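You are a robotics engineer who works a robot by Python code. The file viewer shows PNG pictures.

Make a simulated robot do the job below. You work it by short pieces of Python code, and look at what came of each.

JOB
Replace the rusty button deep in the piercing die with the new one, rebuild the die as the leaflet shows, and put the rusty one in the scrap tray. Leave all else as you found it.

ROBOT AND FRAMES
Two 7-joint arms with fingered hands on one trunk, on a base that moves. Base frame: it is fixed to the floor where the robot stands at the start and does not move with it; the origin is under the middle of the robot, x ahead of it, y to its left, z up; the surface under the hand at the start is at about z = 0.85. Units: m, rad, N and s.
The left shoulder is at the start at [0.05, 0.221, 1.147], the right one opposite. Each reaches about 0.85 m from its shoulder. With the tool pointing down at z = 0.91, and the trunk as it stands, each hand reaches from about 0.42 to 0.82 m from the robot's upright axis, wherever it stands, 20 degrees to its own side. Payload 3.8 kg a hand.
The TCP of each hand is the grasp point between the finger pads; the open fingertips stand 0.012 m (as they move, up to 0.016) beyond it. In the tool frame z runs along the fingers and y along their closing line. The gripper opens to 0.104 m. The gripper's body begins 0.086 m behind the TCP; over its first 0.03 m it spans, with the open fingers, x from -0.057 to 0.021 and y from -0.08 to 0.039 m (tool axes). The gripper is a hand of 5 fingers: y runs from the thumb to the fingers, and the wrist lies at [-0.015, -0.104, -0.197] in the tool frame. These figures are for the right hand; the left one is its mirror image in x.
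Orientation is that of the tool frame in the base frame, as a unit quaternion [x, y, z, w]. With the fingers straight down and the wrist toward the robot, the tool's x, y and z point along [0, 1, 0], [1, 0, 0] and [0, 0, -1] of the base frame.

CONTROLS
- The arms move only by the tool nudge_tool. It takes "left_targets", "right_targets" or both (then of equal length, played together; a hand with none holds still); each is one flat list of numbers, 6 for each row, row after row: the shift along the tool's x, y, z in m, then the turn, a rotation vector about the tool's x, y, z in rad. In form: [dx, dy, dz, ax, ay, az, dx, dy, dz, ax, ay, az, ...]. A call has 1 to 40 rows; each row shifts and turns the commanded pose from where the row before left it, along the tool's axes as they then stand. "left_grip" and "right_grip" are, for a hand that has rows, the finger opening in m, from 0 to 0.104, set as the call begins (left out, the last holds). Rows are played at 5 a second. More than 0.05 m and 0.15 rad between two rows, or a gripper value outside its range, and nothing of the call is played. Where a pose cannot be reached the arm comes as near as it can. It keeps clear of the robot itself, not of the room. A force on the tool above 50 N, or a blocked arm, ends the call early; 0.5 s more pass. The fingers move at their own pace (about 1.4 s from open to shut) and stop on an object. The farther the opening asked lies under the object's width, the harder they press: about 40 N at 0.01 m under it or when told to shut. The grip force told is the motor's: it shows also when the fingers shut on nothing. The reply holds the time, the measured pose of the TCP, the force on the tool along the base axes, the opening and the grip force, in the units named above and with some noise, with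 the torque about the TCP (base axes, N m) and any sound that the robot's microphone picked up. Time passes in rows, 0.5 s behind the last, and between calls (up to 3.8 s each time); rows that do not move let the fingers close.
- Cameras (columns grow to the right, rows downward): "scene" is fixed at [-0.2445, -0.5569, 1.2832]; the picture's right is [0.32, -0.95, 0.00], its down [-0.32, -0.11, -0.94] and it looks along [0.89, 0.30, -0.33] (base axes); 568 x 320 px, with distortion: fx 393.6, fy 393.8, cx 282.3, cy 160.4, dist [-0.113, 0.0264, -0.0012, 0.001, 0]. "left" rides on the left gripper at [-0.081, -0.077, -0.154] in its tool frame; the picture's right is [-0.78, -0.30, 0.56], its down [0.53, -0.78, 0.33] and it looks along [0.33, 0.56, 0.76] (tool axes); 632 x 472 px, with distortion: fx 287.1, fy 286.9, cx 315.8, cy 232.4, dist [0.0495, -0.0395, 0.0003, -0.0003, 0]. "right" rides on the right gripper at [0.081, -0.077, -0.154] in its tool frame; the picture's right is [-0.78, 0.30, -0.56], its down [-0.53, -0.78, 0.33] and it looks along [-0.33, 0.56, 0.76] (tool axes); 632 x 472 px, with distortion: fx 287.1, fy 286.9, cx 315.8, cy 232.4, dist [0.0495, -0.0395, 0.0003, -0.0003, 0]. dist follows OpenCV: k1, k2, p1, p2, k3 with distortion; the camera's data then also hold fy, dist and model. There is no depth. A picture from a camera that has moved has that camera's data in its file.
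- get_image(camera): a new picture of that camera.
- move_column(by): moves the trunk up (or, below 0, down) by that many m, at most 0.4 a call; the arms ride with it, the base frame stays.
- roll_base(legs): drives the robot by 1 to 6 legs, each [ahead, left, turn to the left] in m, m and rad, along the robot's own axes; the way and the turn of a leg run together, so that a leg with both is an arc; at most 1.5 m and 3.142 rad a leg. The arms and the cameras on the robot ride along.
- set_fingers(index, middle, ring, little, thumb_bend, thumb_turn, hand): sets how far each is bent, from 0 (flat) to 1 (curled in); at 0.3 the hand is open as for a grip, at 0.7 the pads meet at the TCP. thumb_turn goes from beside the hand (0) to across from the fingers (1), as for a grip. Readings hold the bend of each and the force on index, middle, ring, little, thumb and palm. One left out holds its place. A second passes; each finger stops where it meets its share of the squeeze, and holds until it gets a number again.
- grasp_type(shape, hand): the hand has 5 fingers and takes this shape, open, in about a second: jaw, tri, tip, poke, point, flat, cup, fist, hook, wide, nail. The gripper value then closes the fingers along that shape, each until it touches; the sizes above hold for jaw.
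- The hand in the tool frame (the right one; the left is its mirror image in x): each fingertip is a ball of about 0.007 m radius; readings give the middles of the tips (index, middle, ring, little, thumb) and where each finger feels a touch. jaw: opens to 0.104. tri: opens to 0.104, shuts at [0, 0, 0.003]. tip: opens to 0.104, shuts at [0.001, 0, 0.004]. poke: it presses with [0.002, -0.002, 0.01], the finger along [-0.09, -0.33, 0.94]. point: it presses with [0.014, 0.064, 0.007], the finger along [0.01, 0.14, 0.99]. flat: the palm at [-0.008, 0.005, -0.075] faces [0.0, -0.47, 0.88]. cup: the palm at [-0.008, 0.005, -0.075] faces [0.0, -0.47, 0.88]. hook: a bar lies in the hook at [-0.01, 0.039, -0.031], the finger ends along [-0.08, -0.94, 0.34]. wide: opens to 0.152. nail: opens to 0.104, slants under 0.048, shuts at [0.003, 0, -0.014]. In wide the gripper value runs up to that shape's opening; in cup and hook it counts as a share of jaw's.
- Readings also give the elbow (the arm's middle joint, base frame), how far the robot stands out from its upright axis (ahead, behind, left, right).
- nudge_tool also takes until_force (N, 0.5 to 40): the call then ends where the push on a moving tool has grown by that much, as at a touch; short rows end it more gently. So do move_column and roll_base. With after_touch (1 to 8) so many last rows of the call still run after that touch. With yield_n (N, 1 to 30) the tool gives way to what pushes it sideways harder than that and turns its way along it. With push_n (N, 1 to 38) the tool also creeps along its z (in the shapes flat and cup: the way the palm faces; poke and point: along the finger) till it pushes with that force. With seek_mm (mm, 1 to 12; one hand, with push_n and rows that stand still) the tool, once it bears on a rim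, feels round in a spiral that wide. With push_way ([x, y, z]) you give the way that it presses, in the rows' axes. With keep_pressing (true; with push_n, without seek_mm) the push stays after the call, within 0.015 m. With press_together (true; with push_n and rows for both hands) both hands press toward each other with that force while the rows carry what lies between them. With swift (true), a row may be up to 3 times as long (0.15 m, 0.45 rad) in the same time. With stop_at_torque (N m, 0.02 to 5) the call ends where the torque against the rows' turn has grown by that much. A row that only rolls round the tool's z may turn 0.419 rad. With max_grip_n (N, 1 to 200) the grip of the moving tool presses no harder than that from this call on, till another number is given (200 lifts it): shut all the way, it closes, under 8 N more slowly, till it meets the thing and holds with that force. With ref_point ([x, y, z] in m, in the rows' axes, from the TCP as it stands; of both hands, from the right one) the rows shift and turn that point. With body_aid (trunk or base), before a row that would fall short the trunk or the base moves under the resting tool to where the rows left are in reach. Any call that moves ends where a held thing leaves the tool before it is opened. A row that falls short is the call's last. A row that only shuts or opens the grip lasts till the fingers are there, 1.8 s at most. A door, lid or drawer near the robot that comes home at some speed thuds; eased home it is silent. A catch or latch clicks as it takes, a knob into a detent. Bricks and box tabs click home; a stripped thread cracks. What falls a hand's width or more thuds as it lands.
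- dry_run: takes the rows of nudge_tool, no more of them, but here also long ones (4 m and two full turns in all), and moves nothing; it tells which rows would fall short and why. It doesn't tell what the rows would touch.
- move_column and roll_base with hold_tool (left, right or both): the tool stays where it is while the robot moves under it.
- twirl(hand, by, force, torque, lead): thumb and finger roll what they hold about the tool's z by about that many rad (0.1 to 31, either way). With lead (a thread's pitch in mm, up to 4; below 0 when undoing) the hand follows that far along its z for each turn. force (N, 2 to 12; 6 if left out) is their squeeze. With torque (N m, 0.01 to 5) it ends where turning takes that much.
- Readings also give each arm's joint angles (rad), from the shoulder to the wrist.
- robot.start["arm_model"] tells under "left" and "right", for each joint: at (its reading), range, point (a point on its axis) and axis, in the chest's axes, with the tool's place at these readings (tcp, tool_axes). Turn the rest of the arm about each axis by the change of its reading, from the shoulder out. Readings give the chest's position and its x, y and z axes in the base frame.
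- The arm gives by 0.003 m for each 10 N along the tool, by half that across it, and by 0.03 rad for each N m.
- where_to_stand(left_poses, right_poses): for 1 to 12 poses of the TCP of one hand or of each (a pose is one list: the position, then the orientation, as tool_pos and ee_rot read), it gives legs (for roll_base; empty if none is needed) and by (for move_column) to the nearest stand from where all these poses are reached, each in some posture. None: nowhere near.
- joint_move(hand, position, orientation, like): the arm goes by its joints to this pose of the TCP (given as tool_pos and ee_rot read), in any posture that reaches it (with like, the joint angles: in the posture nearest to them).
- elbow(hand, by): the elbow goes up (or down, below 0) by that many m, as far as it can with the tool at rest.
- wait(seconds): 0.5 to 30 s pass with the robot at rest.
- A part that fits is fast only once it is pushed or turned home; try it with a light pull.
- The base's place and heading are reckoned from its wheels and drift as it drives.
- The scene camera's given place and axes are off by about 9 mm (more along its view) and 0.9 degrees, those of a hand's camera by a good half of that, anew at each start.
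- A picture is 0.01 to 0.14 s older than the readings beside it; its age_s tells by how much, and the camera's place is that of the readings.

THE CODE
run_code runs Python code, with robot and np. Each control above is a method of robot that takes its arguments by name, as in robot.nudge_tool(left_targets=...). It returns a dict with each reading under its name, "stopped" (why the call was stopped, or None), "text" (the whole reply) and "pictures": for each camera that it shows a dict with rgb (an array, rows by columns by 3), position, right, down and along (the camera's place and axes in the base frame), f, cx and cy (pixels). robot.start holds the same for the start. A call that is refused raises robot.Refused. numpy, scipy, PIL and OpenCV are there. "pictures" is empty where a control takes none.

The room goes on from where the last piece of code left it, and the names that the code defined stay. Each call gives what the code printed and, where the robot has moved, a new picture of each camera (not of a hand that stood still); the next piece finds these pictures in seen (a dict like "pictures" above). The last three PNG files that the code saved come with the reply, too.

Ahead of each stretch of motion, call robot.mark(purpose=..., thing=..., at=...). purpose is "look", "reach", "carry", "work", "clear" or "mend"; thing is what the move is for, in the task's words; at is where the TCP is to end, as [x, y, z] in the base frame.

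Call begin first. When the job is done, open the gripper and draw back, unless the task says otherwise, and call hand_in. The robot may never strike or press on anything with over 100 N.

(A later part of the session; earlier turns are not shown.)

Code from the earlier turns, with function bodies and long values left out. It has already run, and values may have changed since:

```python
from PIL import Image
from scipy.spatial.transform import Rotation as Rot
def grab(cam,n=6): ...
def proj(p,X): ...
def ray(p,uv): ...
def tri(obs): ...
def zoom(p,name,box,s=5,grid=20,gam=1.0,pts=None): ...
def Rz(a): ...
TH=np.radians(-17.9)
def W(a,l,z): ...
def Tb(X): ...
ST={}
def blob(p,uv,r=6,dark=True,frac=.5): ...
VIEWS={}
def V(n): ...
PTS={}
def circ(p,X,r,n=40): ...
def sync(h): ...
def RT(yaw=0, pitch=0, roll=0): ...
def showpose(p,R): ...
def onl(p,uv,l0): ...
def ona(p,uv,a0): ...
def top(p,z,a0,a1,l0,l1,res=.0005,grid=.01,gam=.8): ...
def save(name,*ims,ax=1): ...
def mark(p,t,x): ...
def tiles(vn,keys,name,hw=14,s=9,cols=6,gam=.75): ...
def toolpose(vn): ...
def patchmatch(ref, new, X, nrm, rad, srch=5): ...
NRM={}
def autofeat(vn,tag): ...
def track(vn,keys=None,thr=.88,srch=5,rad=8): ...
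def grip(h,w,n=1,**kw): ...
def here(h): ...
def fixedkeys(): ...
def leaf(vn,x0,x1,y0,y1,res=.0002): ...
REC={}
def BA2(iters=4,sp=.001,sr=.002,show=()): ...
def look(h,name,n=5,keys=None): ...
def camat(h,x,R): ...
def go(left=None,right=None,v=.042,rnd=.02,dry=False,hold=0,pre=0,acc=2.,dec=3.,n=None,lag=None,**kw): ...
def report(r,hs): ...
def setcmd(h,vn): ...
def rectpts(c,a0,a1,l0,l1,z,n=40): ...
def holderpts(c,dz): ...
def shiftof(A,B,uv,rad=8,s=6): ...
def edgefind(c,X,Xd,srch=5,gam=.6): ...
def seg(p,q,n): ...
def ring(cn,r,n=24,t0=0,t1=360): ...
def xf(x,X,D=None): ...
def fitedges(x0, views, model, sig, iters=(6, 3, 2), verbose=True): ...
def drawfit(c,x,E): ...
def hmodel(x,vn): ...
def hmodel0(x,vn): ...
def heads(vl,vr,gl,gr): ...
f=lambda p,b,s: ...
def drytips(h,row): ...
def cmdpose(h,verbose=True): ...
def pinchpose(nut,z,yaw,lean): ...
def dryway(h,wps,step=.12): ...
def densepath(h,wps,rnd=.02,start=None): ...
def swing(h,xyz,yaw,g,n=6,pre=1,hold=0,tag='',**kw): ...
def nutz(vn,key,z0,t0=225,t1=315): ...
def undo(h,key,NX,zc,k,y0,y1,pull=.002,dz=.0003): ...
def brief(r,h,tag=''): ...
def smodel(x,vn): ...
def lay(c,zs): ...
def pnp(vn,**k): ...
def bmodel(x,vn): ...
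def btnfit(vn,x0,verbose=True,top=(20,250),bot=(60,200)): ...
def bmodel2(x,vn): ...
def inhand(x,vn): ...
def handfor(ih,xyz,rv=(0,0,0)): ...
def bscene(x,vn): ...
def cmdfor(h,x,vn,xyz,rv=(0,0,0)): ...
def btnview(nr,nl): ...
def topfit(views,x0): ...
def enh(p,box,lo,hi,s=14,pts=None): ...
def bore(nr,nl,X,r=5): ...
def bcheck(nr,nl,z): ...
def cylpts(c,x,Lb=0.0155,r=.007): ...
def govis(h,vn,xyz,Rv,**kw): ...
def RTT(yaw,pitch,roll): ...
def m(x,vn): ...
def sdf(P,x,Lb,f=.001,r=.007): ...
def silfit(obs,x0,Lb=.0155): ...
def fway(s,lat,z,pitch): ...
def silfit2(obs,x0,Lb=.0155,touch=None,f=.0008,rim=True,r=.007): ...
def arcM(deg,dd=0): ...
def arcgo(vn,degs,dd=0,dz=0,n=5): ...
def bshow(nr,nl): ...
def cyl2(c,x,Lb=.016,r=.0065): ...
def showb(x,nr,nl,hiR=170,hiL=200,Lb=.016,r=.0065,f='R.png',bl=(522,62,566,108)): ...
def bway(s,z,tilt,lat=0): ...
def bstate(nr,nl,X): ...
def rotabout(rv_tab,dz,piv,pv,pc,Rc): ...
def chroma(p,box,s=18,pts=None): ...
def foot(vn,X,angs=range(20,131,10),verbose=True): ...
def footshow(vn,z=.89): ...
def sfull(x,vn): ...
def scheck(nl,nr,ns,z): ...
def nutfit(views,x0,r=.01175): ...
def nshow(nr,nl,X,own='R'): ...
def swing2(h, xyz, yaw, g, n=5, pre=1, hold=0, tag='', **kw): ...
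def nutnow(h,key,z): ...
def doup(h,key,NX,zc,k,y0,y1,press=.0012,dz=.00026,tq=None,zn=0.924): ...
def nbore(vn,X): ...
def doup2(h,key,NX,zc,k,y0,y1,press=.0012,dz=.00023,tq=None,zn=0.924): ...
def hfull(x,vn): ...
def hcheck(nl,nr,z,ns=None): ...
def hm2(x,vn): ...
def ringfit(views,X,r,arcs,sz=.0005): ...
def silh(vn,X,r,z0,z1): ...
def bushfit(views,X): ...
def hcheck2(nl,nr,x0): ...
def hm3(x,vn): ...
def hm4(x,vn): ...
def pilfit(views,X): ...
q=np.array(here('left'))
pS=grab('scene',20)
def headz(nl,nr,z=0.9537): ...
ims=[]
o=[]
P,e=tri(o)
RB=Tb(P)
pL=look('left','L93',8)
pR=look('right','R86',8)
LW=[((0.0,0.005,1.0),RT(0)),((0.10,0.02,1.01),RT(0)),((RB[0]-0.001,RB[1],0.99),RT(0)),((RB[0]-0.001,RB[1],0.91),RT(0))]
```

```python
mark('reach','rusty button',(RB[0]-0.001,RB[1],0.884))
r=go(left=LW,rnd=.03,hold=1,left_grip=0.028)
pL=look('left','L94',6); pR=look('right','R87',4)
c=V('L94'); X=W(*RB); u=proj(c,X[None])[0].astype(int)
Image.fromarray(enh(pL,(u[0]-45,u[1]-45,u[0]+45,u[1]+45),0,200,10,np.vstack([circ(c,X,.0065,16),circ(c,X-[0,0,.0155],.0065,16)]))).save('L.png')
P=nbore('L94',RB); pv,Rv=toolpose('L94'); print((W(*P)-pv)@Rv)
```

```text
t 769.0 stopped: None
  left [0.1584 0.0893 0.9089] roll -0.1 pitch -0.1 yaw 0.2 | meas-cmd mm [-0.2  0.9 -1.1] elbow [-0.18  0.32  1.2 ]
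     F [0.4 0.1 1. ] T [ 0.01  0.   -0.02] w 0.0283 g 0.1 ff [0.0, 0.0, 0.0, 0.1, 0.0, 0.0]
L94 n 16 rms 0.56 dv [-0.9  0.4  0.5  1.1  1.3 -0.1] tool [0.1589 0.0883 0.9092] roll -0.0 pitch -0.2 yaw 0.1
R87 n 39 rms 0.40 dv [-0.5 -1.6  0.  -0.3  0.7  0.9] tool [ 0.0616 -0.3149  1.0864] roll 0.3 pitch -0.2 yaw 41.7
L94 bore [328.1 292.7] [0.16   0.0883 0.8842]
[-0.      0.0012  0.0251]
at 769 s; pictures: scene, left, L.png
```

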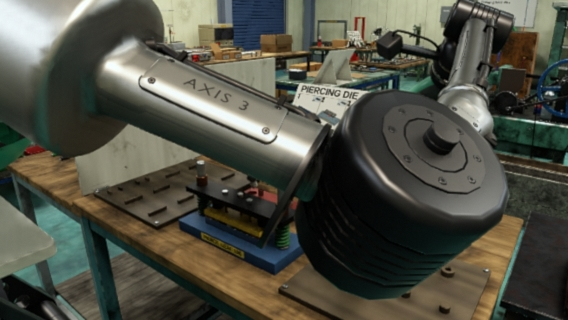

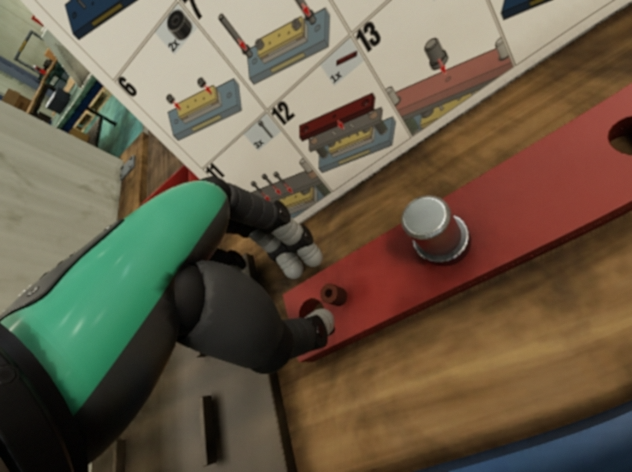

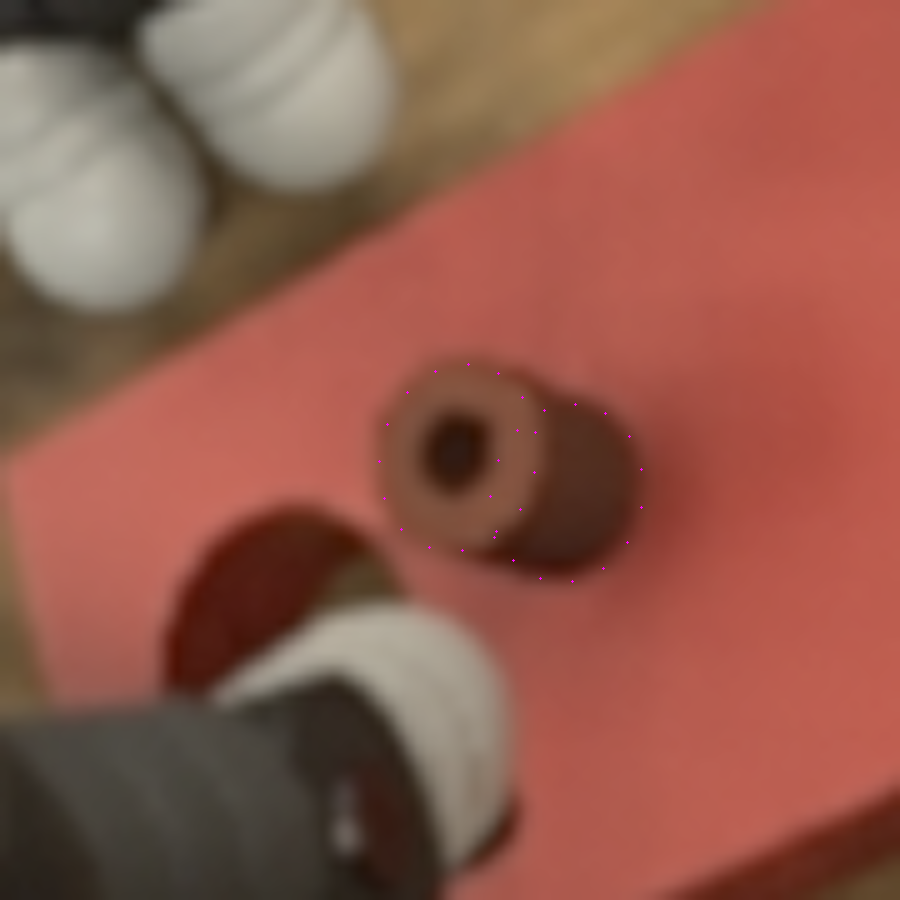

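```python
def tm(x,vn,side=None):
    w,L,t,hl,hr=x[6:11]
    E=[seg((w,-.125,0),(w,-.035,0),10),seg((-w,-.125,0),(-w,.06,0),14),seg((-w,-.125,-t),(-w,.06,-t),14),ring((0,-hl,0),hr,12),seg((-w+.003,-L,0),(w-.003,-L,0),6)]
    if vn[0]=='R': E+=[seg((-w+.003,L,0),(w-.003,L,0),6),ring((0,hl,0),hr,12),seg((-w,.06,0),(-w,.125,0),6)]
    return E
x0=np.array([0.1595,0.005,0.869,0,0,0,0.0279,0.132,0.0175,0.1095,0.0123])
TP=fitedges(x0,{'L91':V('L91'),'R86':V('R86'),'R77':V('R77')},tm,[.003,.003,.002,.003,.003,.05,.001,.002,.002,.001,.001],iters=(5,3,1.5))
zoom(VIEWS['R86']['p'],'R.png',(140,15,270,195),5,pts=drawfit(V('R86'),TP,tm(TP,'R')))
zoom(VIEWS['L91']['p'],'L.png',(220,85,440,270),5,pts=drawfit(V('L91'),TP,tm(TP,'L')))
r=govis('left','L94',(0.159,0.0881,0.8835),RT(0),n=3)
r=grip('left',0.0,1,max_grip_n=5)
```

```text
fit pos [0.1578 0.0069 0.8676] rot deg [-0.15 -0.07 -0.7 ] extra [0.028  0.1323 0.0179 0.1102 0.0117] | n 210 med 0.1 out 0 sd [0.3 0.5 0.5 3.8 3.4 2.3 0.1 0.5 0.3 0.5 0.1]
t 770.1 stopped: None
  left [0.1575 0.0882 0.8845] roll 0.0 pitch -0.0 yaw -0.3 | meas-cmd mm [-1.2  0.   0.2] elbow [-0.18  0.31  1.19]
     F [-0.3  1.2  0.3] T [ 0.02 -0.    0.01] w 0.0283 g 0.2 ff [0.0, 0.0, 0.0, 0.0, 0.0, 0.0]
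t 771.8 stopped: None
   left_mean force : [ 0.1  -0.15  0.09]
   left_touch : [[-0.0055, 0.0018, 0.004], [0.0056, 0.0048, 0.004], None, None, [0.0001, -0.007, 0.0027]]
  left [0.1576 0.0881 0.8848] roll 0.0 pitch -0.0 yaw -0.3 | meas-cmd mm [-1.2 -0.1  0.5] elbow [-0.18  0.31  1.19]
     F [-0.5 -0.5  0.7] T [-0.02 -0.01  0.01] w 0.005 g 5.1 ff [2.5, 2.4, 0.0, 0.0, 4.0, 0.0]
     tips [[-0.0087, 0.006, 0.0035], [0.0088, 0.0089, 0.0038], [0.0241, -0.0071, -0.0605], [0.0356, -0.0082, -0.0658], [-0.0004, -0.0128, 0.0025]]
at 772 s; pictures: scene, left, R.png, L.png
```

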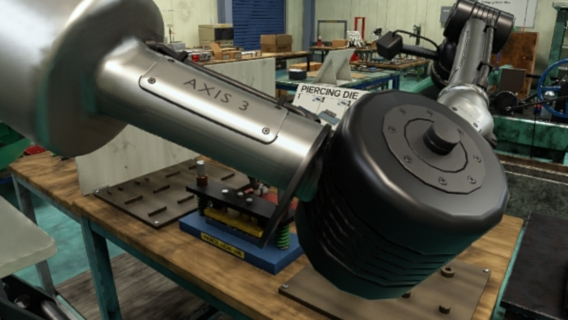

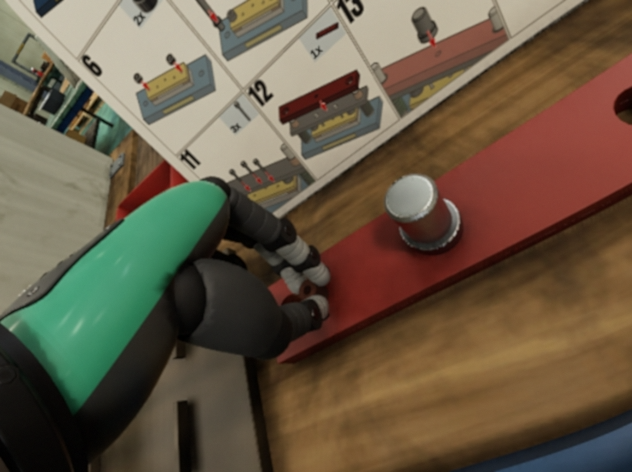

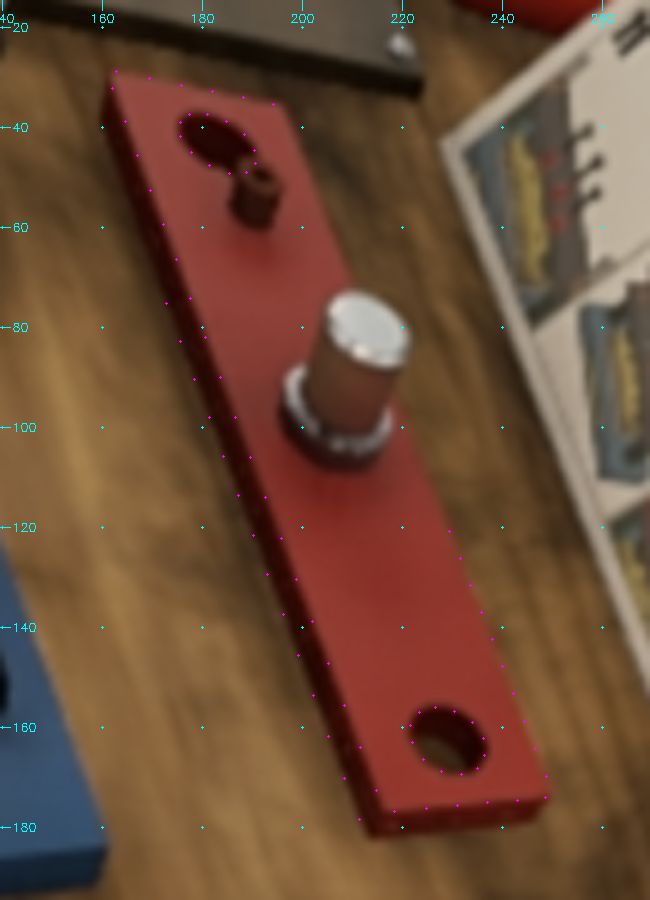

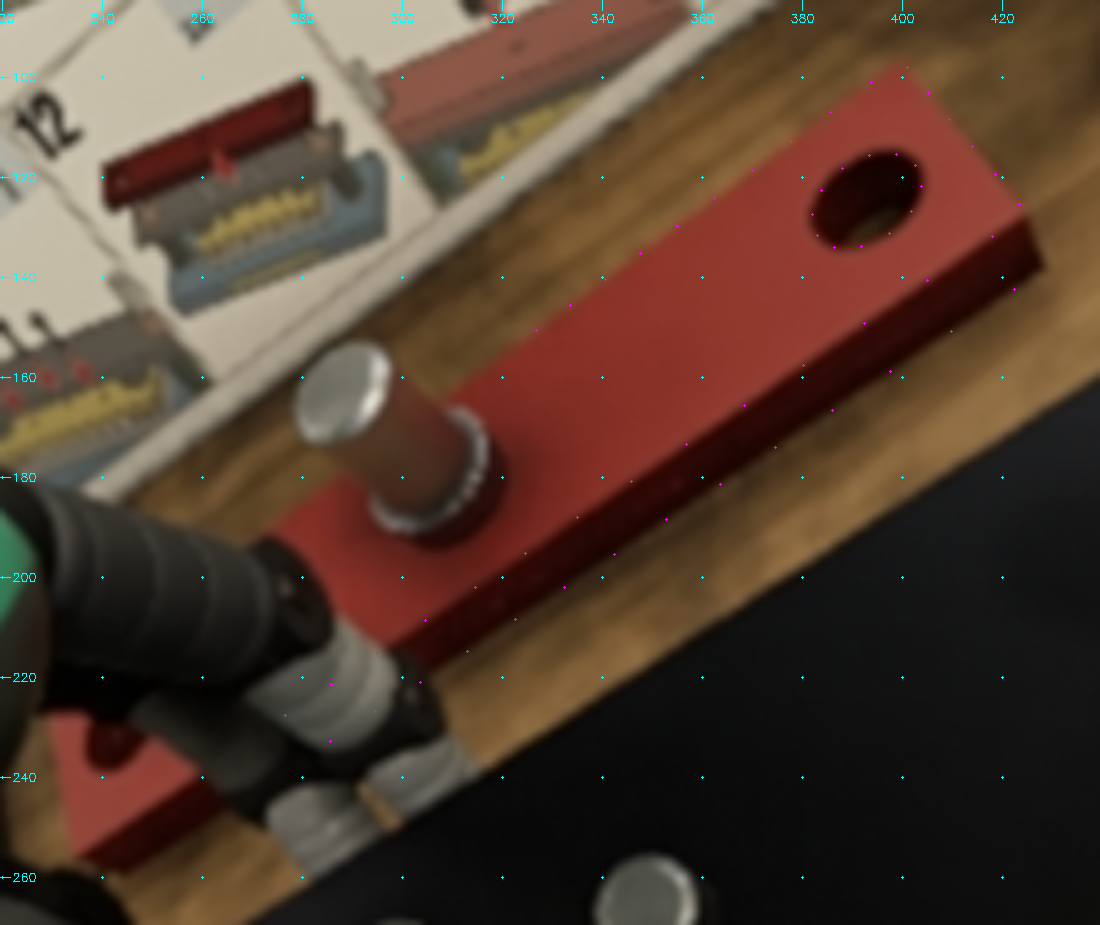

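```python
LP=np.array([Tb(v) for k,v in PTS.items() if k in NRM and abs(NRM[k][2])<.9]); print(len(LP),LP.min(0),LP.max(0))
A_=np.c_[LP[:,1],LP[:,2]-.85,np.ones(len(LP))]; co=np.linalg.lstsq(A_,LP[:,0],rcond=None)[0]; print('a =',co,'res',np.abs(A_@co-LP[:,0]).max())
for l in(0.02,0.0,-0.03,-0.05):
    print(l,[round(float(co@[l,z-.85,1]),3) for z in(.855,.88,.90,.93,.96)])
# finger outline from the left hand pictures at the same opening
c=V('L93'); pv,Rv=toolpose('L93')
for nm,uv in(('index tip out',(312,236)),('index DIP',(300,210)),('index PIP',(277,190)),('MCP',(215,180))):
    d=ray(c,np.array(uv,float))[0]@Rv; o=(c['position']-pv)@Rv; t=(-0.010-o[0])/d[0]; print(nm,np.round(o+d*t,3))
```

```text
29 [ 0.254  -0.2515  0.8725] [0.379  0.1328 1.0847]
a = [0.0318 0.5765 0.2462] res 0.001633153993891745
0.02 [0.25, 0.264, 0.276, 0.293, 0.31]
0.0 [0.249, 0.264, 0.275, 0.292, 0.31]
-0.03 [0.248, 0.263, 0.274, 0.291, 0.309]
-0.05 [0.248, 0.262, 0.273, 0.291, 0.308]
index tip out [-0.01   0.039  0.011]
index DIP [-0.01   0.063  0.006]
index PIP [-0.01   0.069 -0.018]
MCP [-0.01   0.04  -0.075]
at 772 s; pictures: none, as the robot has not moved
```

```python
q=np.array(here('left'))
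mark('reach','top plate',(0.1575,0.006,0.865))
LW=[((q[0],q[1],0.99),RT(0)),((0.12,0.2,1.06),RT(-20)),((0.05,0.30,1.085),RT(-42))]
RW=[((0.13,-0.10,1.07),RT(12)),((0.1575,0.006,1.01),RT(-0.7)),((0.1575,0.006,0.915),RT(-0.7))]
d=go(left=LW,right=RW,rnd=.04,hold=1,lag={'right':6},dry=True)
if 'every row is in reach' in d['text']:
    r=go(left=LW,right=RW,rnd=.04,hold=1,lag={'right':6},right_grip=0.068)
    pL=look('left','L95',6); pR=look('right','R88',8)
    def tmR(x,vn):
        w,L,t,hl,hr=x[6:11]
        return [seg((w,.03,0),(w,.125,0),14),seg((-w,.025,0),(-w,.125,0),14),seg((-w,.025,-t),(-w,.125,-t),14),ring((0,hl,0),hr,14),seg((-w+.003,L,0),(w-.003,L,0),8),seg((-w,-.125,0),(-w,-.095,0),5),seg((-w+.002,-L,0),(-w+.02,-L,0),4)]
    tsg=[.003,.003,.003,.05,.03,.03]+[1e-6]*5
    xt=fitedges(TP,{'R88':V('R88')},tmR,[.003,.003,.001,.003,.003,.02]+[1e-6]*5,iters=(4,2,1.5)); print(inhand(xt,'R88')[0])
    zoom(pR,'R.png',(60,110,470,430),3,gam=.8,pts=drawfit(V('R88'),xt,tmR(xt,'R')))
```

```text
{'left': 12, 'right': 14} every row is in reach
left fingertips at the last pose, as now bent (base frame): [[0.542, 0.024, 1.081], [0.56, 0.031, 1.081], [0.565, 0.053, 1.145], [0.574, 0.059, 1.151], [0.541, 0.045, 1.082]]
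right fingertips at the last pose, as now bent (base frame): [[0.585, -0.279, 0.911], [0.579, -0.296, 0.911], [0.546, -0.302, 0.971], [0.541, -0.312, 0.977], [0.538, -0.273, 0.912]]
t 776.2 stopped: None
   left_touch : [[-0.0056, 0.0024, 0.0035], [0.0058, 0.0051, 0.003], None, None, [0.0002, -0.0079, 0.0028]]
  left [0.0502 0.2993 1.0855] roll -0.2 pitch -0.1 yaw -41.8 | meas-cmd mm [ 0.2 -0.7  0.5] elbow [-0.32  0.52  1.28]
     F [0.6 0.2 0.5] T [-0.03  0.    0.  ] w 0.0047 g 4.9 ff [2.3, 2.4, 0.0, 0.0, 4.3, 0.0]
  right [0.1598 0.0054 0.9158] roll -0.2 pitch -0.1 yaw -0.8 | meas-cmd mm [ 2.3 -0.6  0.8] elbow [-0.21 -0.2   1.13]
     F [-0.  -0.5  0.8] T [ 0.   -0.01  0.  ] w 0.0663 g 0.1 ff [0.0, 0.1, 0.0, 0.0, 0.0, 0.1]
L95 n 22 rms 0.30 dv [ 0.4 -0.1 -0.3  0.8 -0.3 -0.5] tool [0.0495 0.3003 1.0841] roll -0.3 pitch 0.0 yaw -41.8
R88 n 22 rms 0.28 dv [-0.5 -0.7  0.8 -3.9 -0.7  1.6] tool [0.1599 0.0072 0.9146] roll -0.2 pitch -0.4 yaw -1.0
fit pos [0.1578 0.0057 0.8678] rot deg [ 0.66  1.22 -0.53] extra [0.028  0.1323 0.0179 0.1102 0.0117] | n 62 med 0.1 out 0 sd [0.1 0.2 0.3 3.4 5.7 1.3 0.  0.  0.  0.  0. ]
[-0.0014 -0.0018  0.0468]
at 776 s; pictures: scene, right, left, R.png
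```

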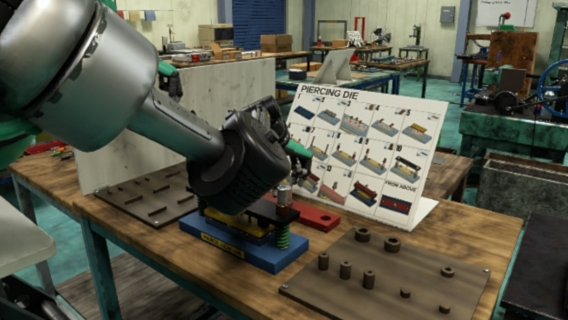

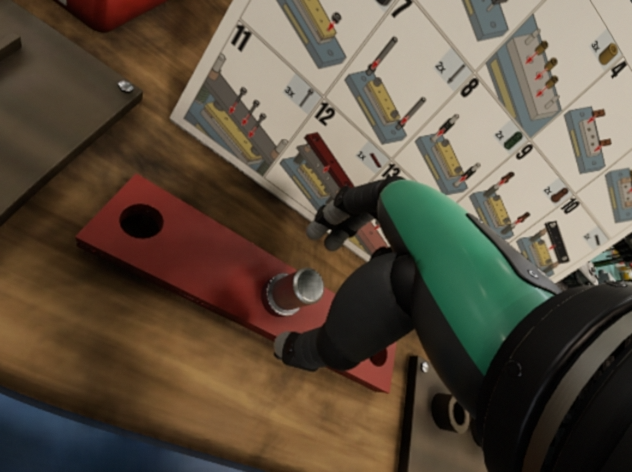

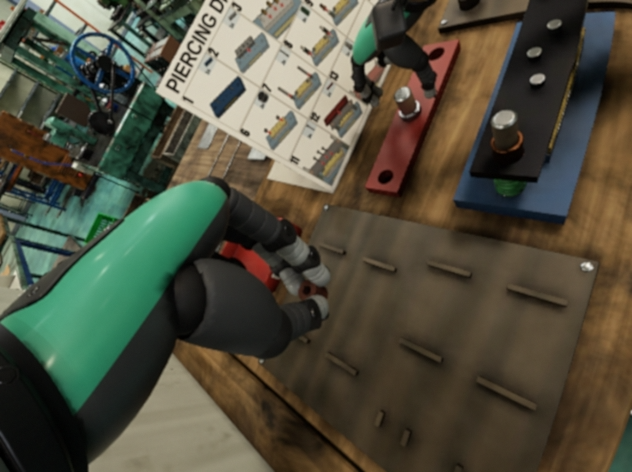

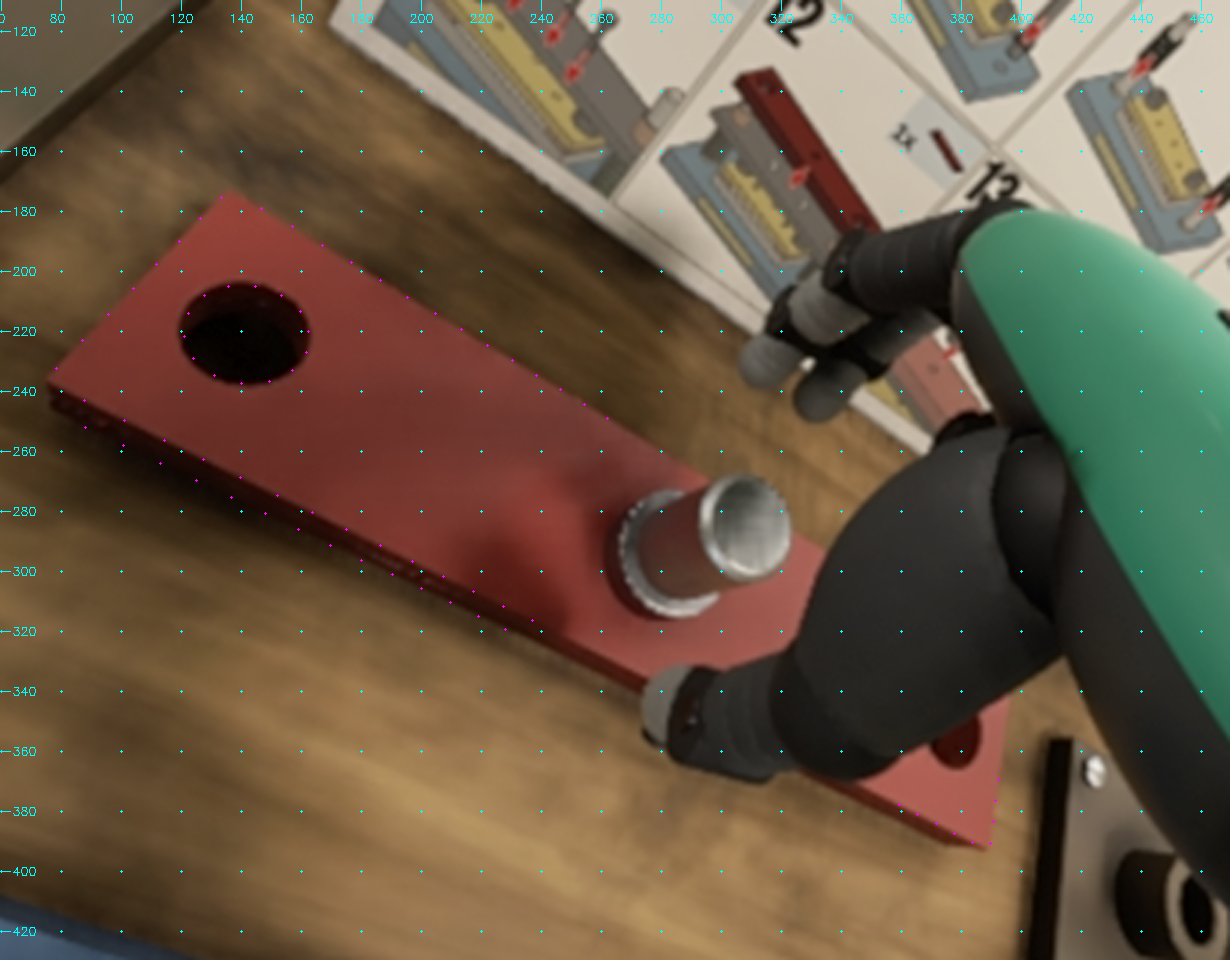

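```python
p=look('right','R89',5)
xt2=fitedges(xt,{'R89':V('R89')},tmR,tsg)
print(inhand(xt2,'R89')[0], showpose(*toolpose('R89')))
zoom(p,'r89.png',(0,0,632,472),2,pts=drawfit(V('R89'),xt2,tmR(xt2,'R89')))
s=grab('scene',3); zoom(s,'s22.png',(0,0,568,320),2)
print(ST['right_fingertips'], ST['left_opening'] if 'left_opening' in ST else list(ST.keys()))
```

```text
R89 n 22 rms 0.27 dv [-0.5 -0.7  0.8 -3.9 -0.8  1.5] tool [0.1599 0.0072 0.9146] roll -0.1 pitch -0.4 yaw -1.0
fit pos [0.1578 0.0057 0.8678] rot deg [ 0.73  1.28 -0.51] extra [0.028  0.1323 0.0179 0.1102 0.0117] | n 64 med 0.11 out 2 sd [0.1 0.2 0.3 3.4 5.6 1.3 0.  0.  0.  0.  0. ]
[-0.0015 -0.0019  0.0468] [0.1599 0.0072 0.9146] roll -0.1 pitch -0.4 yaw -1.0
[[0.0088, 0.0401, 0.0035], [-0.008, 0.0411, 0.0044], [-0.0249, -0.0065, -0.0561], [-0.0362, -0.0075, -0.0619], [-0.0005, -0.0419, 0.0027]] ['stopped', 'time_s', 'left_tool_pos', 'left_ee_rot', 'left_force', 'left_wrist_torque', 'left_width', 'left_gripper_force', 'left_shape', 'left_bend', 'left_finger forces', 'left_fingertips', 'left_joint angles', 'left_elbow', 'right_tool_pos', 'right_ee_rot', 'right_force', 'right_wrist_torque', 'right_width', 'right_gripper_force', 'right_shape', 'right_bend', 'right_finger forces', 'right_fingertips', 'right_joint angles', 'right_elbow', 'trunk travel left (down, up)', 'robot x, y, heading', 'stands out', 'chest position', 'chest axes', 'arm_model', "left joints allow a turn about the tool's z of", "right joints allow a turn about the tool's z of", 'left_mean force', 'right_mean force', 'right_touch', 'stopped in row 8 (right hand)', 'left_touch', 'stopped in row 15 (left hand)', 'fingers rolled', 'strokes', 'stopped in row 7 (right hand)', 'stopped in row 7 (left hand)', 'stopped in row 6 (left hand)', 'stopped in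 row 11 (left hand)', 'stopped in row 6 (right hand)', 'stopped in row 5 (right hand)', 'stopped in row 12 (left hand)', 'stopped in row 12 (right hand)']
at 776 s; pictures: r89.png, s22.png
```

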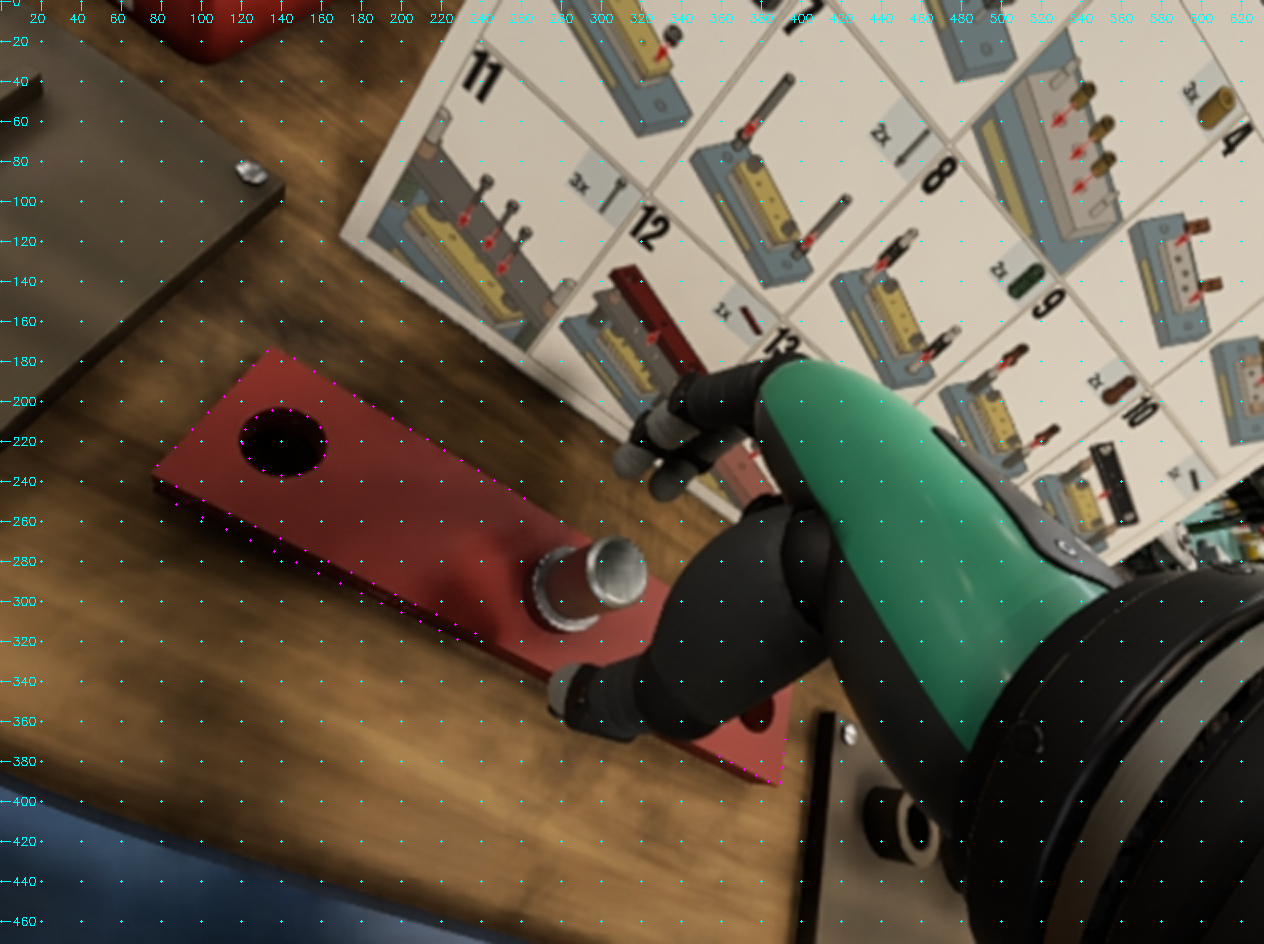

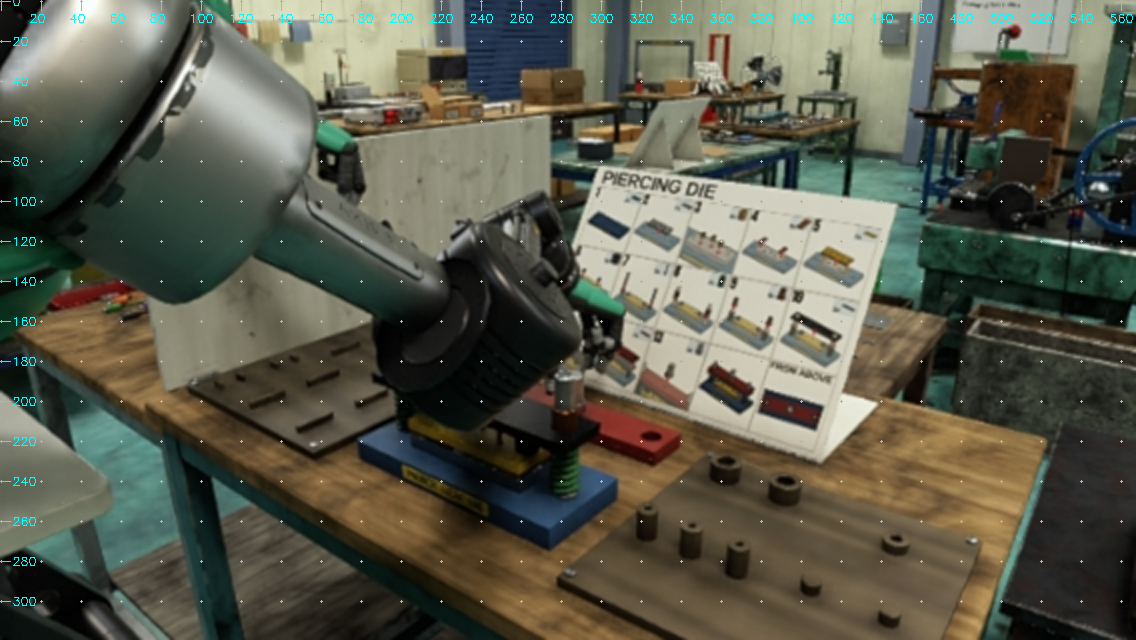

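```python
mark('reach','top plate',(0.1588,0.006,0.865))
r=govis('right','R89',(0.1588,0.006,0.8655),RT(-0.5),n=9,hold=1,until_force=6)
p=look('right','R90',4)
xt3=fitedges(xt2,{'R90':V('R90')},tmR,tsg)
print(inhand(xt3,'R90')[0])
zoom(p,'r90.png',(0,0,632,472),2,pts=drawfit(V('R90'),xt3,tmR(xt3,'R90')))
```

```text
t 778.8 stopped: None
   left_touch : [[-0.005, 0.0005, 0.0036], [0.0061, 0.0045, 0.0041], None, None, [0.0, -0.0072, 0.0025]]
  right [0.1572 0.0036 0.8661] roll 0.2 pitch 0.1 yaw -0.2 | meas-cmd mm [ 0.9 -1.2  0.2] elbow [-0.22 -0.19  1.11]
     F [1.5 0.3 0.9] T [-0.02 -0.03 -0.01] w 0.0663 g 0.1 ff [0.0, 0.1, 0.0, 0.0, 0.0, 0.0]
R90 n 18 rms 0.24 dv [-0.2  0.2 -0.2 -2.4 -1.8 -1.6] tool [0.1585 0.005  0.8668] roll 0.2 pitch 0.0 yaw -0.5
fit pos [0.1576 0.0055 0.868 ] rot deg [ 0.65  1.12 -0.37] extra [0.028  0.1323 0.0179 0.1102 0.0117] | n 52 med 0.1 out 0 sd [0.1 0.2 0.2 3.4 5.6 1.4 0.  0.  0.  0.  0. ]
[ 0.0005 -0.0009 -0.0012]
at 779 s; pictures: scene, right, r90.png
```

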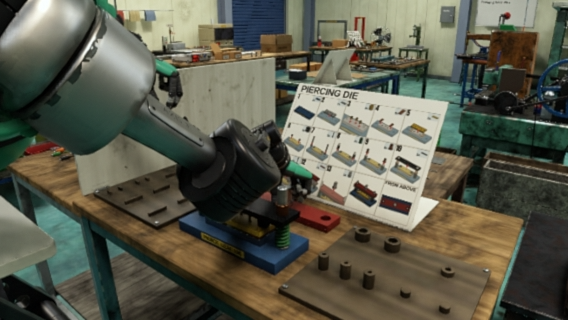

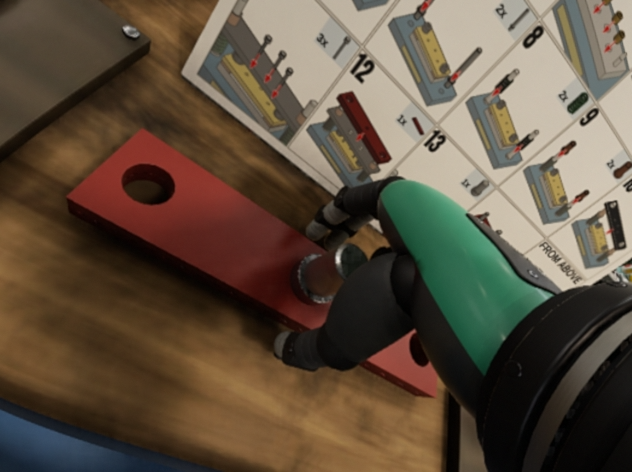

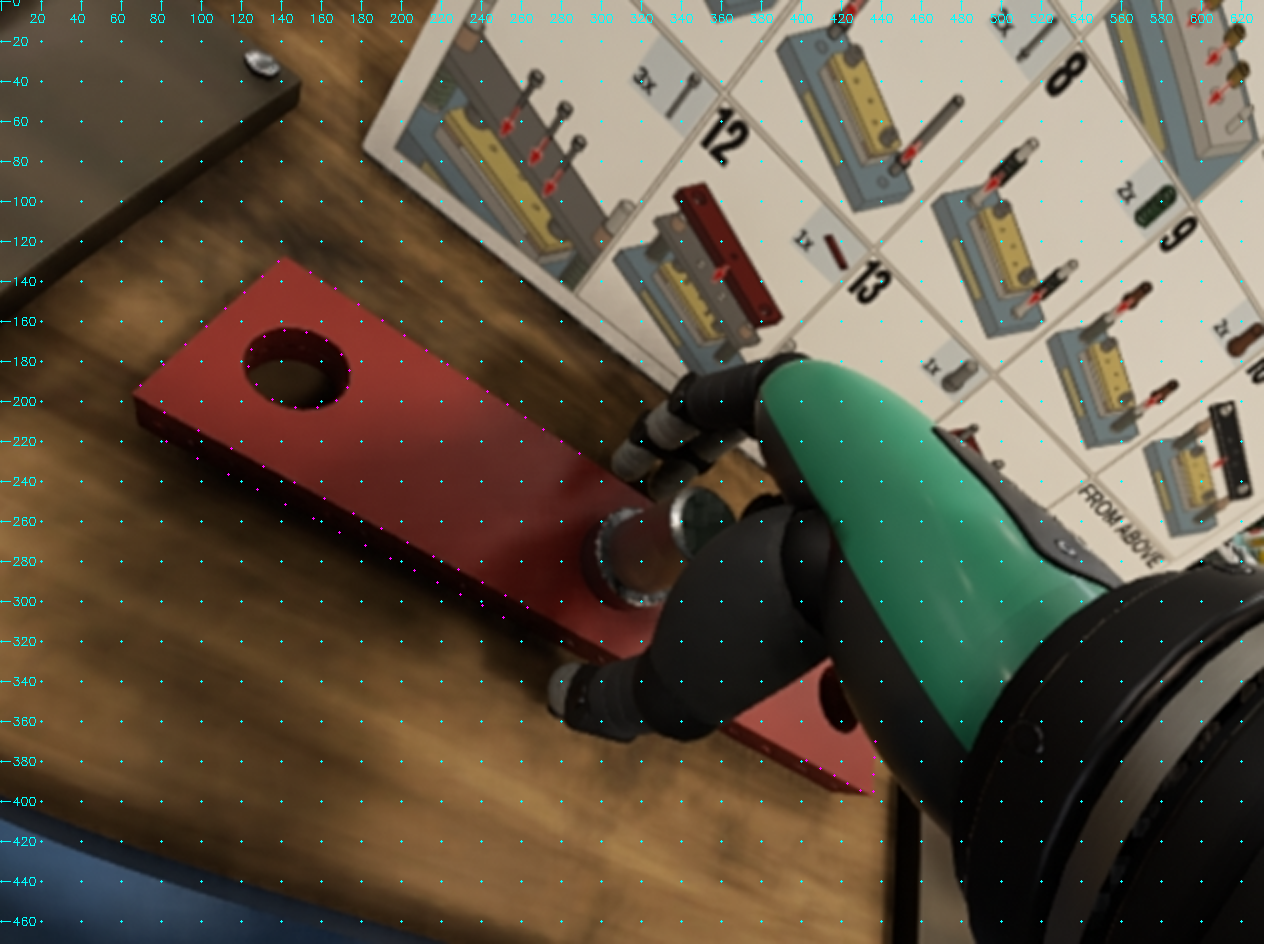

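```python
q=here('right'); 
r=go(right=[((q[0],q[1]+0.0003,q[2]-0.002),None)],n=2,until_force=5)
r=grip('right',0.035,4,max_grip_n=32)
print(ST['right_touch'])
p=look('right','R91',4)
xt4=fitedges(xt3,{'R91':V('R91')},tmR,tsg)
print(inhand(xt4,'R91')[0])
```

```text
t 779.8 stopped: None
   left_touch : [[-0.0047, 0.0018, 0.0043], [0.0054, 0.0049, 0.0036], None, None, [0.0004, -0.0065, 0.0033]]
  right [0.1571 0.0042 0.864 ] roll 0.1 pitch 0.2 yaw -0.2 | meas-cmd mm [ 0.8 -0.9  0.1] elbow [-0.22 -0.19  1.12]
     F [ 0.2  1.1 -0.8] T [-0.01  0.01  0.01] w 0.0663 g 0.1 ff [0.1, 0.0, 0.1, 0.0, 0.1, 0.0]
t 781.7 stopped: None
   left_touch : [[-0.0045, 0.0022, 0.0032], [0.0045, 0.0056, 0.0042], None, None, [0.0006, -0.0076, 0.0028]]
   right_mean force : [-0.2  -0.02  0.29]
   right_touch : [[0.0094, 0.0271, 0.0039], [-0.0091, 0.0279, 0.0035], None, None, [0.0001, -0.0275, 0.0029]]
  right [0.1567 0.0035 0.864 ] roll 0.3 pitch 0.1 yaw -0.5 | meas-cmd mm [ 0.3 -1.5  0.1] elbow [-0.22 -0.19  1.11]
     F [-1.   0.5 -0.4] T [0.01 0.04 0.01] w 0.0423 g 29.7 ff [15.6, 14.0, 0.0, 0.1, 30.5, 0.0]
     tips [[0.0082, 0.0325, 0.0044], [-0.0085, 0.0314, 0.0043], [-0.0248, -0.0057, -0.063], [-0.0359, -0.0066, -0.0694], [-0.0002, -0.033, 0.0031]]
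[[0.0094, 0.0271, 0.0039], [-0.0091, 0.0279, 0.0035], None, None, [0.0001, -0.0275, 0.0029]]
R91 n 20 rms 0.40 dv [-1.7 -0.6  0.4 -1.9  0.1  0.5] tool [0.158  0.005  0.8644] roll 0.3 pitch -0.0 yaw -0.5
fit pos [0.1577 0.0055 0.8679] rot deg [ 0.63  1.02 -0.38] extra [0.028  0.1323 0.0179 0.1102 0.0117] | n 53 med 0.08 out 1 sd [0.1 0.2 0.2 3.  5.2 1.3 0.  0.  0.  0.  0. ]
[ 0.0006 -0.0002 -0.0034]
at 782 s; pictures: scene, right
```

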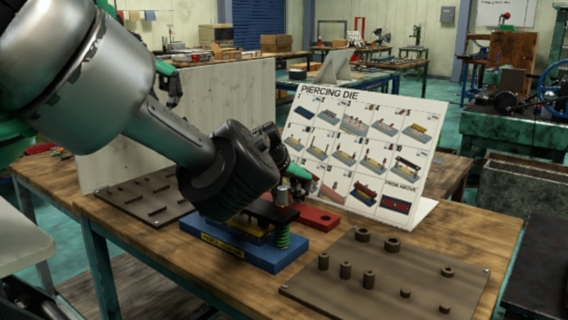

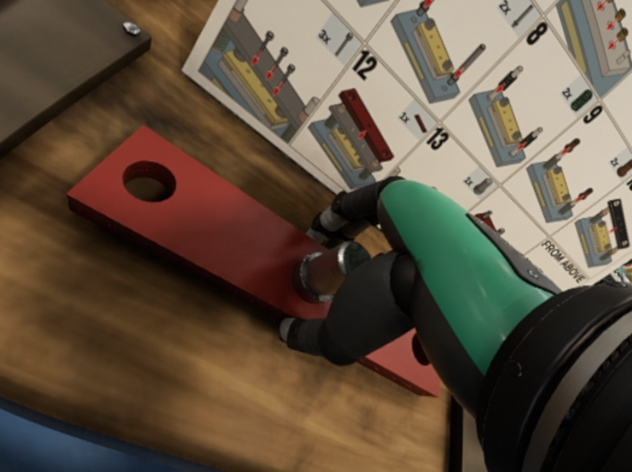

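```python
mark('carry','top plate',(-0.003,0.0046,0.962))
q=here('right')
r=go(right=[((q[0],q[1],0.93),None),((0.135,0.004,1.0),None)],v=0.022,rnd=0.03,hold=1)
print(ST['right_touch'])
p=look('right','R92',4)
def predict(x,vn0,vn):
    ih=inhand(x,vn0); p,R=toolpose(vn); y=x.copy(); y[:3]=Tb(p+R@ih[0]); y[3:6]=Rot.from_matrix(Rz(-TH)@R@ih[1]).as_rotvec(); return y
xt5=fitedges(predict(xt4,'R91','R92'),{'R92':V('R92')},tmR,tsg)
print(inhand(xt5,'R92')[0])
zoom(p,'r92.png',(0,0,632,472),2,pts=drawfit(V('R92'),xt5,tmR(xt5,'R92')))
```

```text
t 784.5 stopped: None
   left_touch : [[-0.0044, 0.0022, 0.0039], [0.005, 0.0036, 0.0024], None, None, [-0.0002, -0.0069, 0.0031]]
   right_touch : [[0.0095, 0.0275, 0.0032], [-0.0081, 0.0279, 0.0041], None, None, [0.0006, -0.0281, 0.0021]]
  right [0.1369 0.0032 0.9996] roll 0.0 pitch -0.0 yaw -0.4 | meas-cmd mm [ 1.9 -0.8 -0.4] elbow [-0.21 -0.23  1.13]
     F [-0.5  0.  -8.8] T [-0.04 -0.   -0.04] w 0.0421 g 28.3 ff [14.6, 13.0, 0.0, 0.0, 27.3, 0.1]
[[0.0095, 0.0275, 0.0032], [-0.0081, 0.0279, 0.0041], None, None, [0.0006, -0.0281, 0.0021]]
R92 n 24 rms 0.25 dv [-0.2  0.2  0.2 -1.5  1.  -0.5] tool [0.1378 0.0043 1.0005] roll 0.0 pitch 0.0 yaw -0.6
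fit pos [0.1378 0.0056 1.0023] rot deg [-1.32  0.39 -0.08] extra [0.028  0.1323 0.0179 0.1102 0.0117] | n 65 med 0.11 out 2 sd [0.1 0.2 0.2 3.4 4.3 1.3 0.  0.  0.  0.  0. ]
[ 0.0013 -0.0001 -0.0018]
at 785 s; pictures: scene, right, r92.png
```

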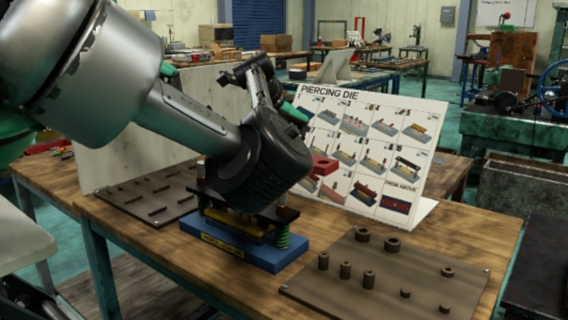

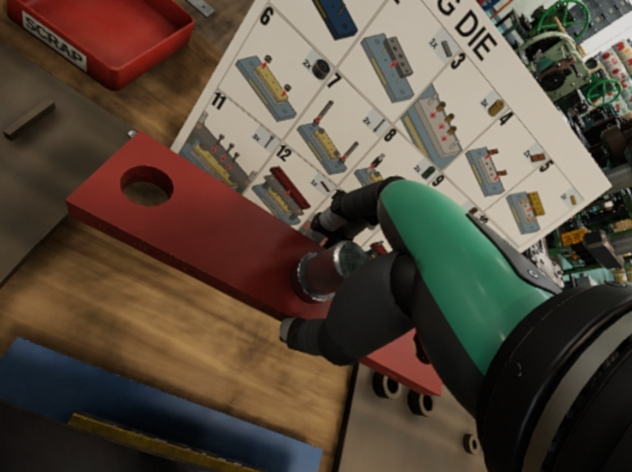

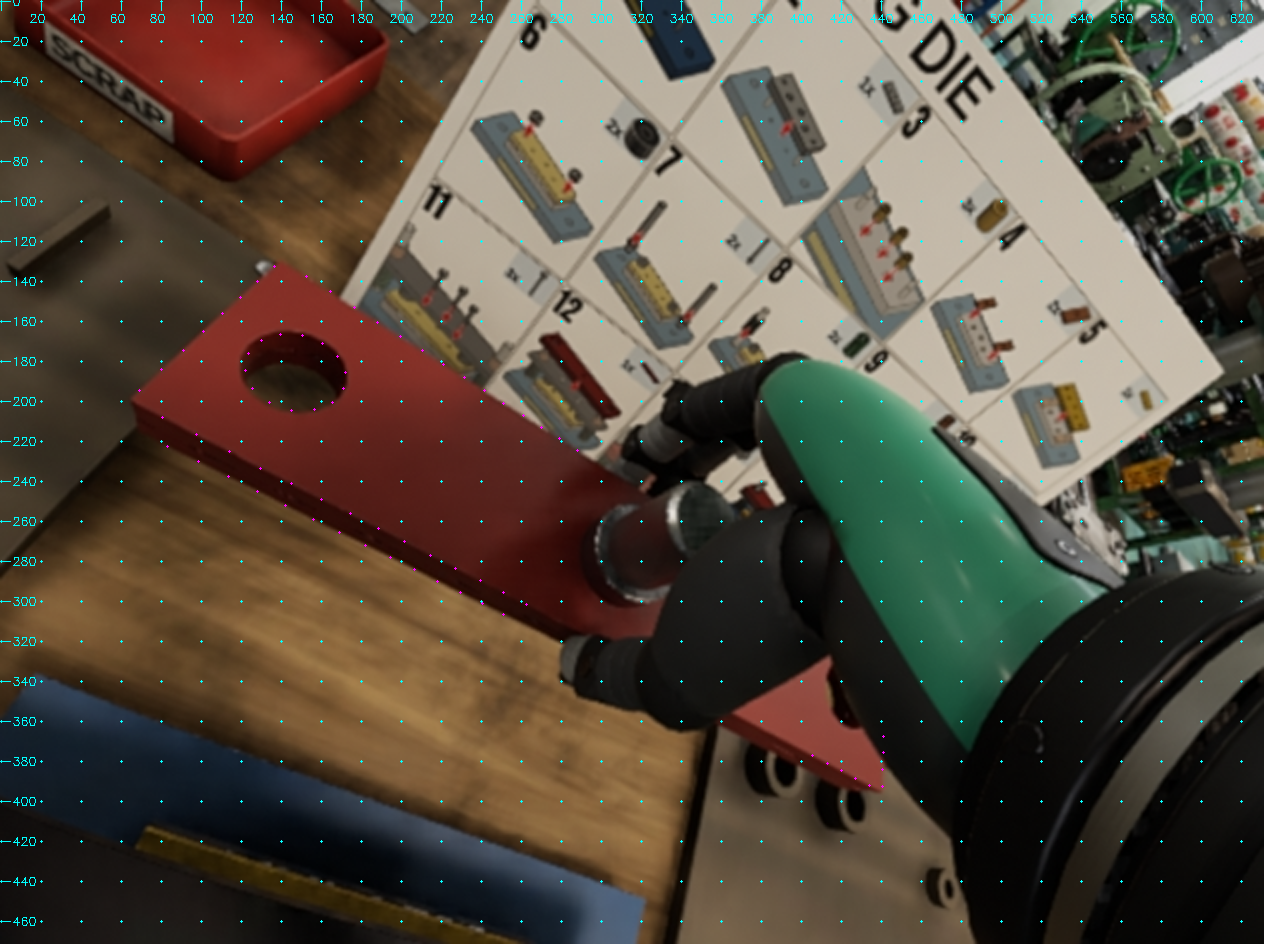

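```python
q,R=cmdfor('right',xt5,'R92',(-0.003,0.0046,1.03),np.radians([0.8,0.7,0]))
print(q,showpose(W(*q),R))
r=go(right=[((0.105,0.004,1.035),R),((0.02,q[1],1.036),R),(q,R)],v=0.025,rnd=0.02,hold=1)
print(ST['right_touch'])
p=look('right','R93',4); pl=look('left','L96',4)
xt6=fitedges(predict(xt5,'R92','R93'),{'R93':V('R93')},tmR,tsg)
print(inhand(xt6,'R93')[0])
zoom(p,'r93.png',(0,0,632,472),2,pts=drawfit(V('R93'),xt6,tmR(xt6,'R93')))
zoom(pl,'l96.png',(0,0,632,472),2,pts=drawfit(V('L96'),xt6,tm(xt6,'R')))
```

```text
(np.float64(-0.005771669446058925), np.float64(0.003052168222882982), np.float64(1.0276850237184014)) [-0.0058  0.0031  1.0277] roll 2.3 pitch 0.1 yaw -0.1
t 786.8 stopped: None
   left_touch : [[-0.0047, 0.0021, 0.0045], [0.0061, 0.0036, 0.0032], None, None, [0.0005, -0.0073, 0.0025]]
   right_touch : [[0.0085, 0.0283, 0.0043], [-0.0075, 0.0279, 0.0042], None, None, [0.0001, -0.0286, 0.0027]]
  right [-0.0048  0.0025  1.0281] roll 2.0 pitch -0.2 yaw -0.5 | meas-cmd mm [ 1.  -0.5  0.4] elbow [-0.26 -0.28  1.1 ]
     F [ 0.1  0.1 -9.1] T [-0.04 -0.    0.01] w 0.0421 g 28.5 ff [14.7, 13.0, 0.1, 0.1, 27.3, 0.1]
[[0.0085, 0.0283, 0.0043], [-0.0075, 0.0279, 0.0042], None, None, [0.0001, -0.0286, 0.0027]]
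R93 n 42 rms 0.30 dv [-0.7 -0.5  0.1  0.2 -1.  -0.9] tool [-0.0034  0.0031  1.0283] roll 2.0 pitch -0.2 yaw -0.5
L96 n 46 rms 0.37 dv [-0.3 -0.4  0.2  0.1 -1.3 -0.5] tool [0.05   0.2997 1.0837] roll -0.3 pitch 0.0 yaw -41.8
fit pos [-0.0037  0.004   1.0302] rot deg [0.6  0.73 0.05] extra [0.028  0.1323 0.0179 0.1102 0.0117] | n 62 med 0.1 out 1 sd [0.1 0.2 0.2 2.9 4.  1.2 0.  0.  0.  0.  0. ]
[ 0.0009 -0.0003 -0.0018]
at 787 s; pictures: scene, right, r93.png, l96.png
```

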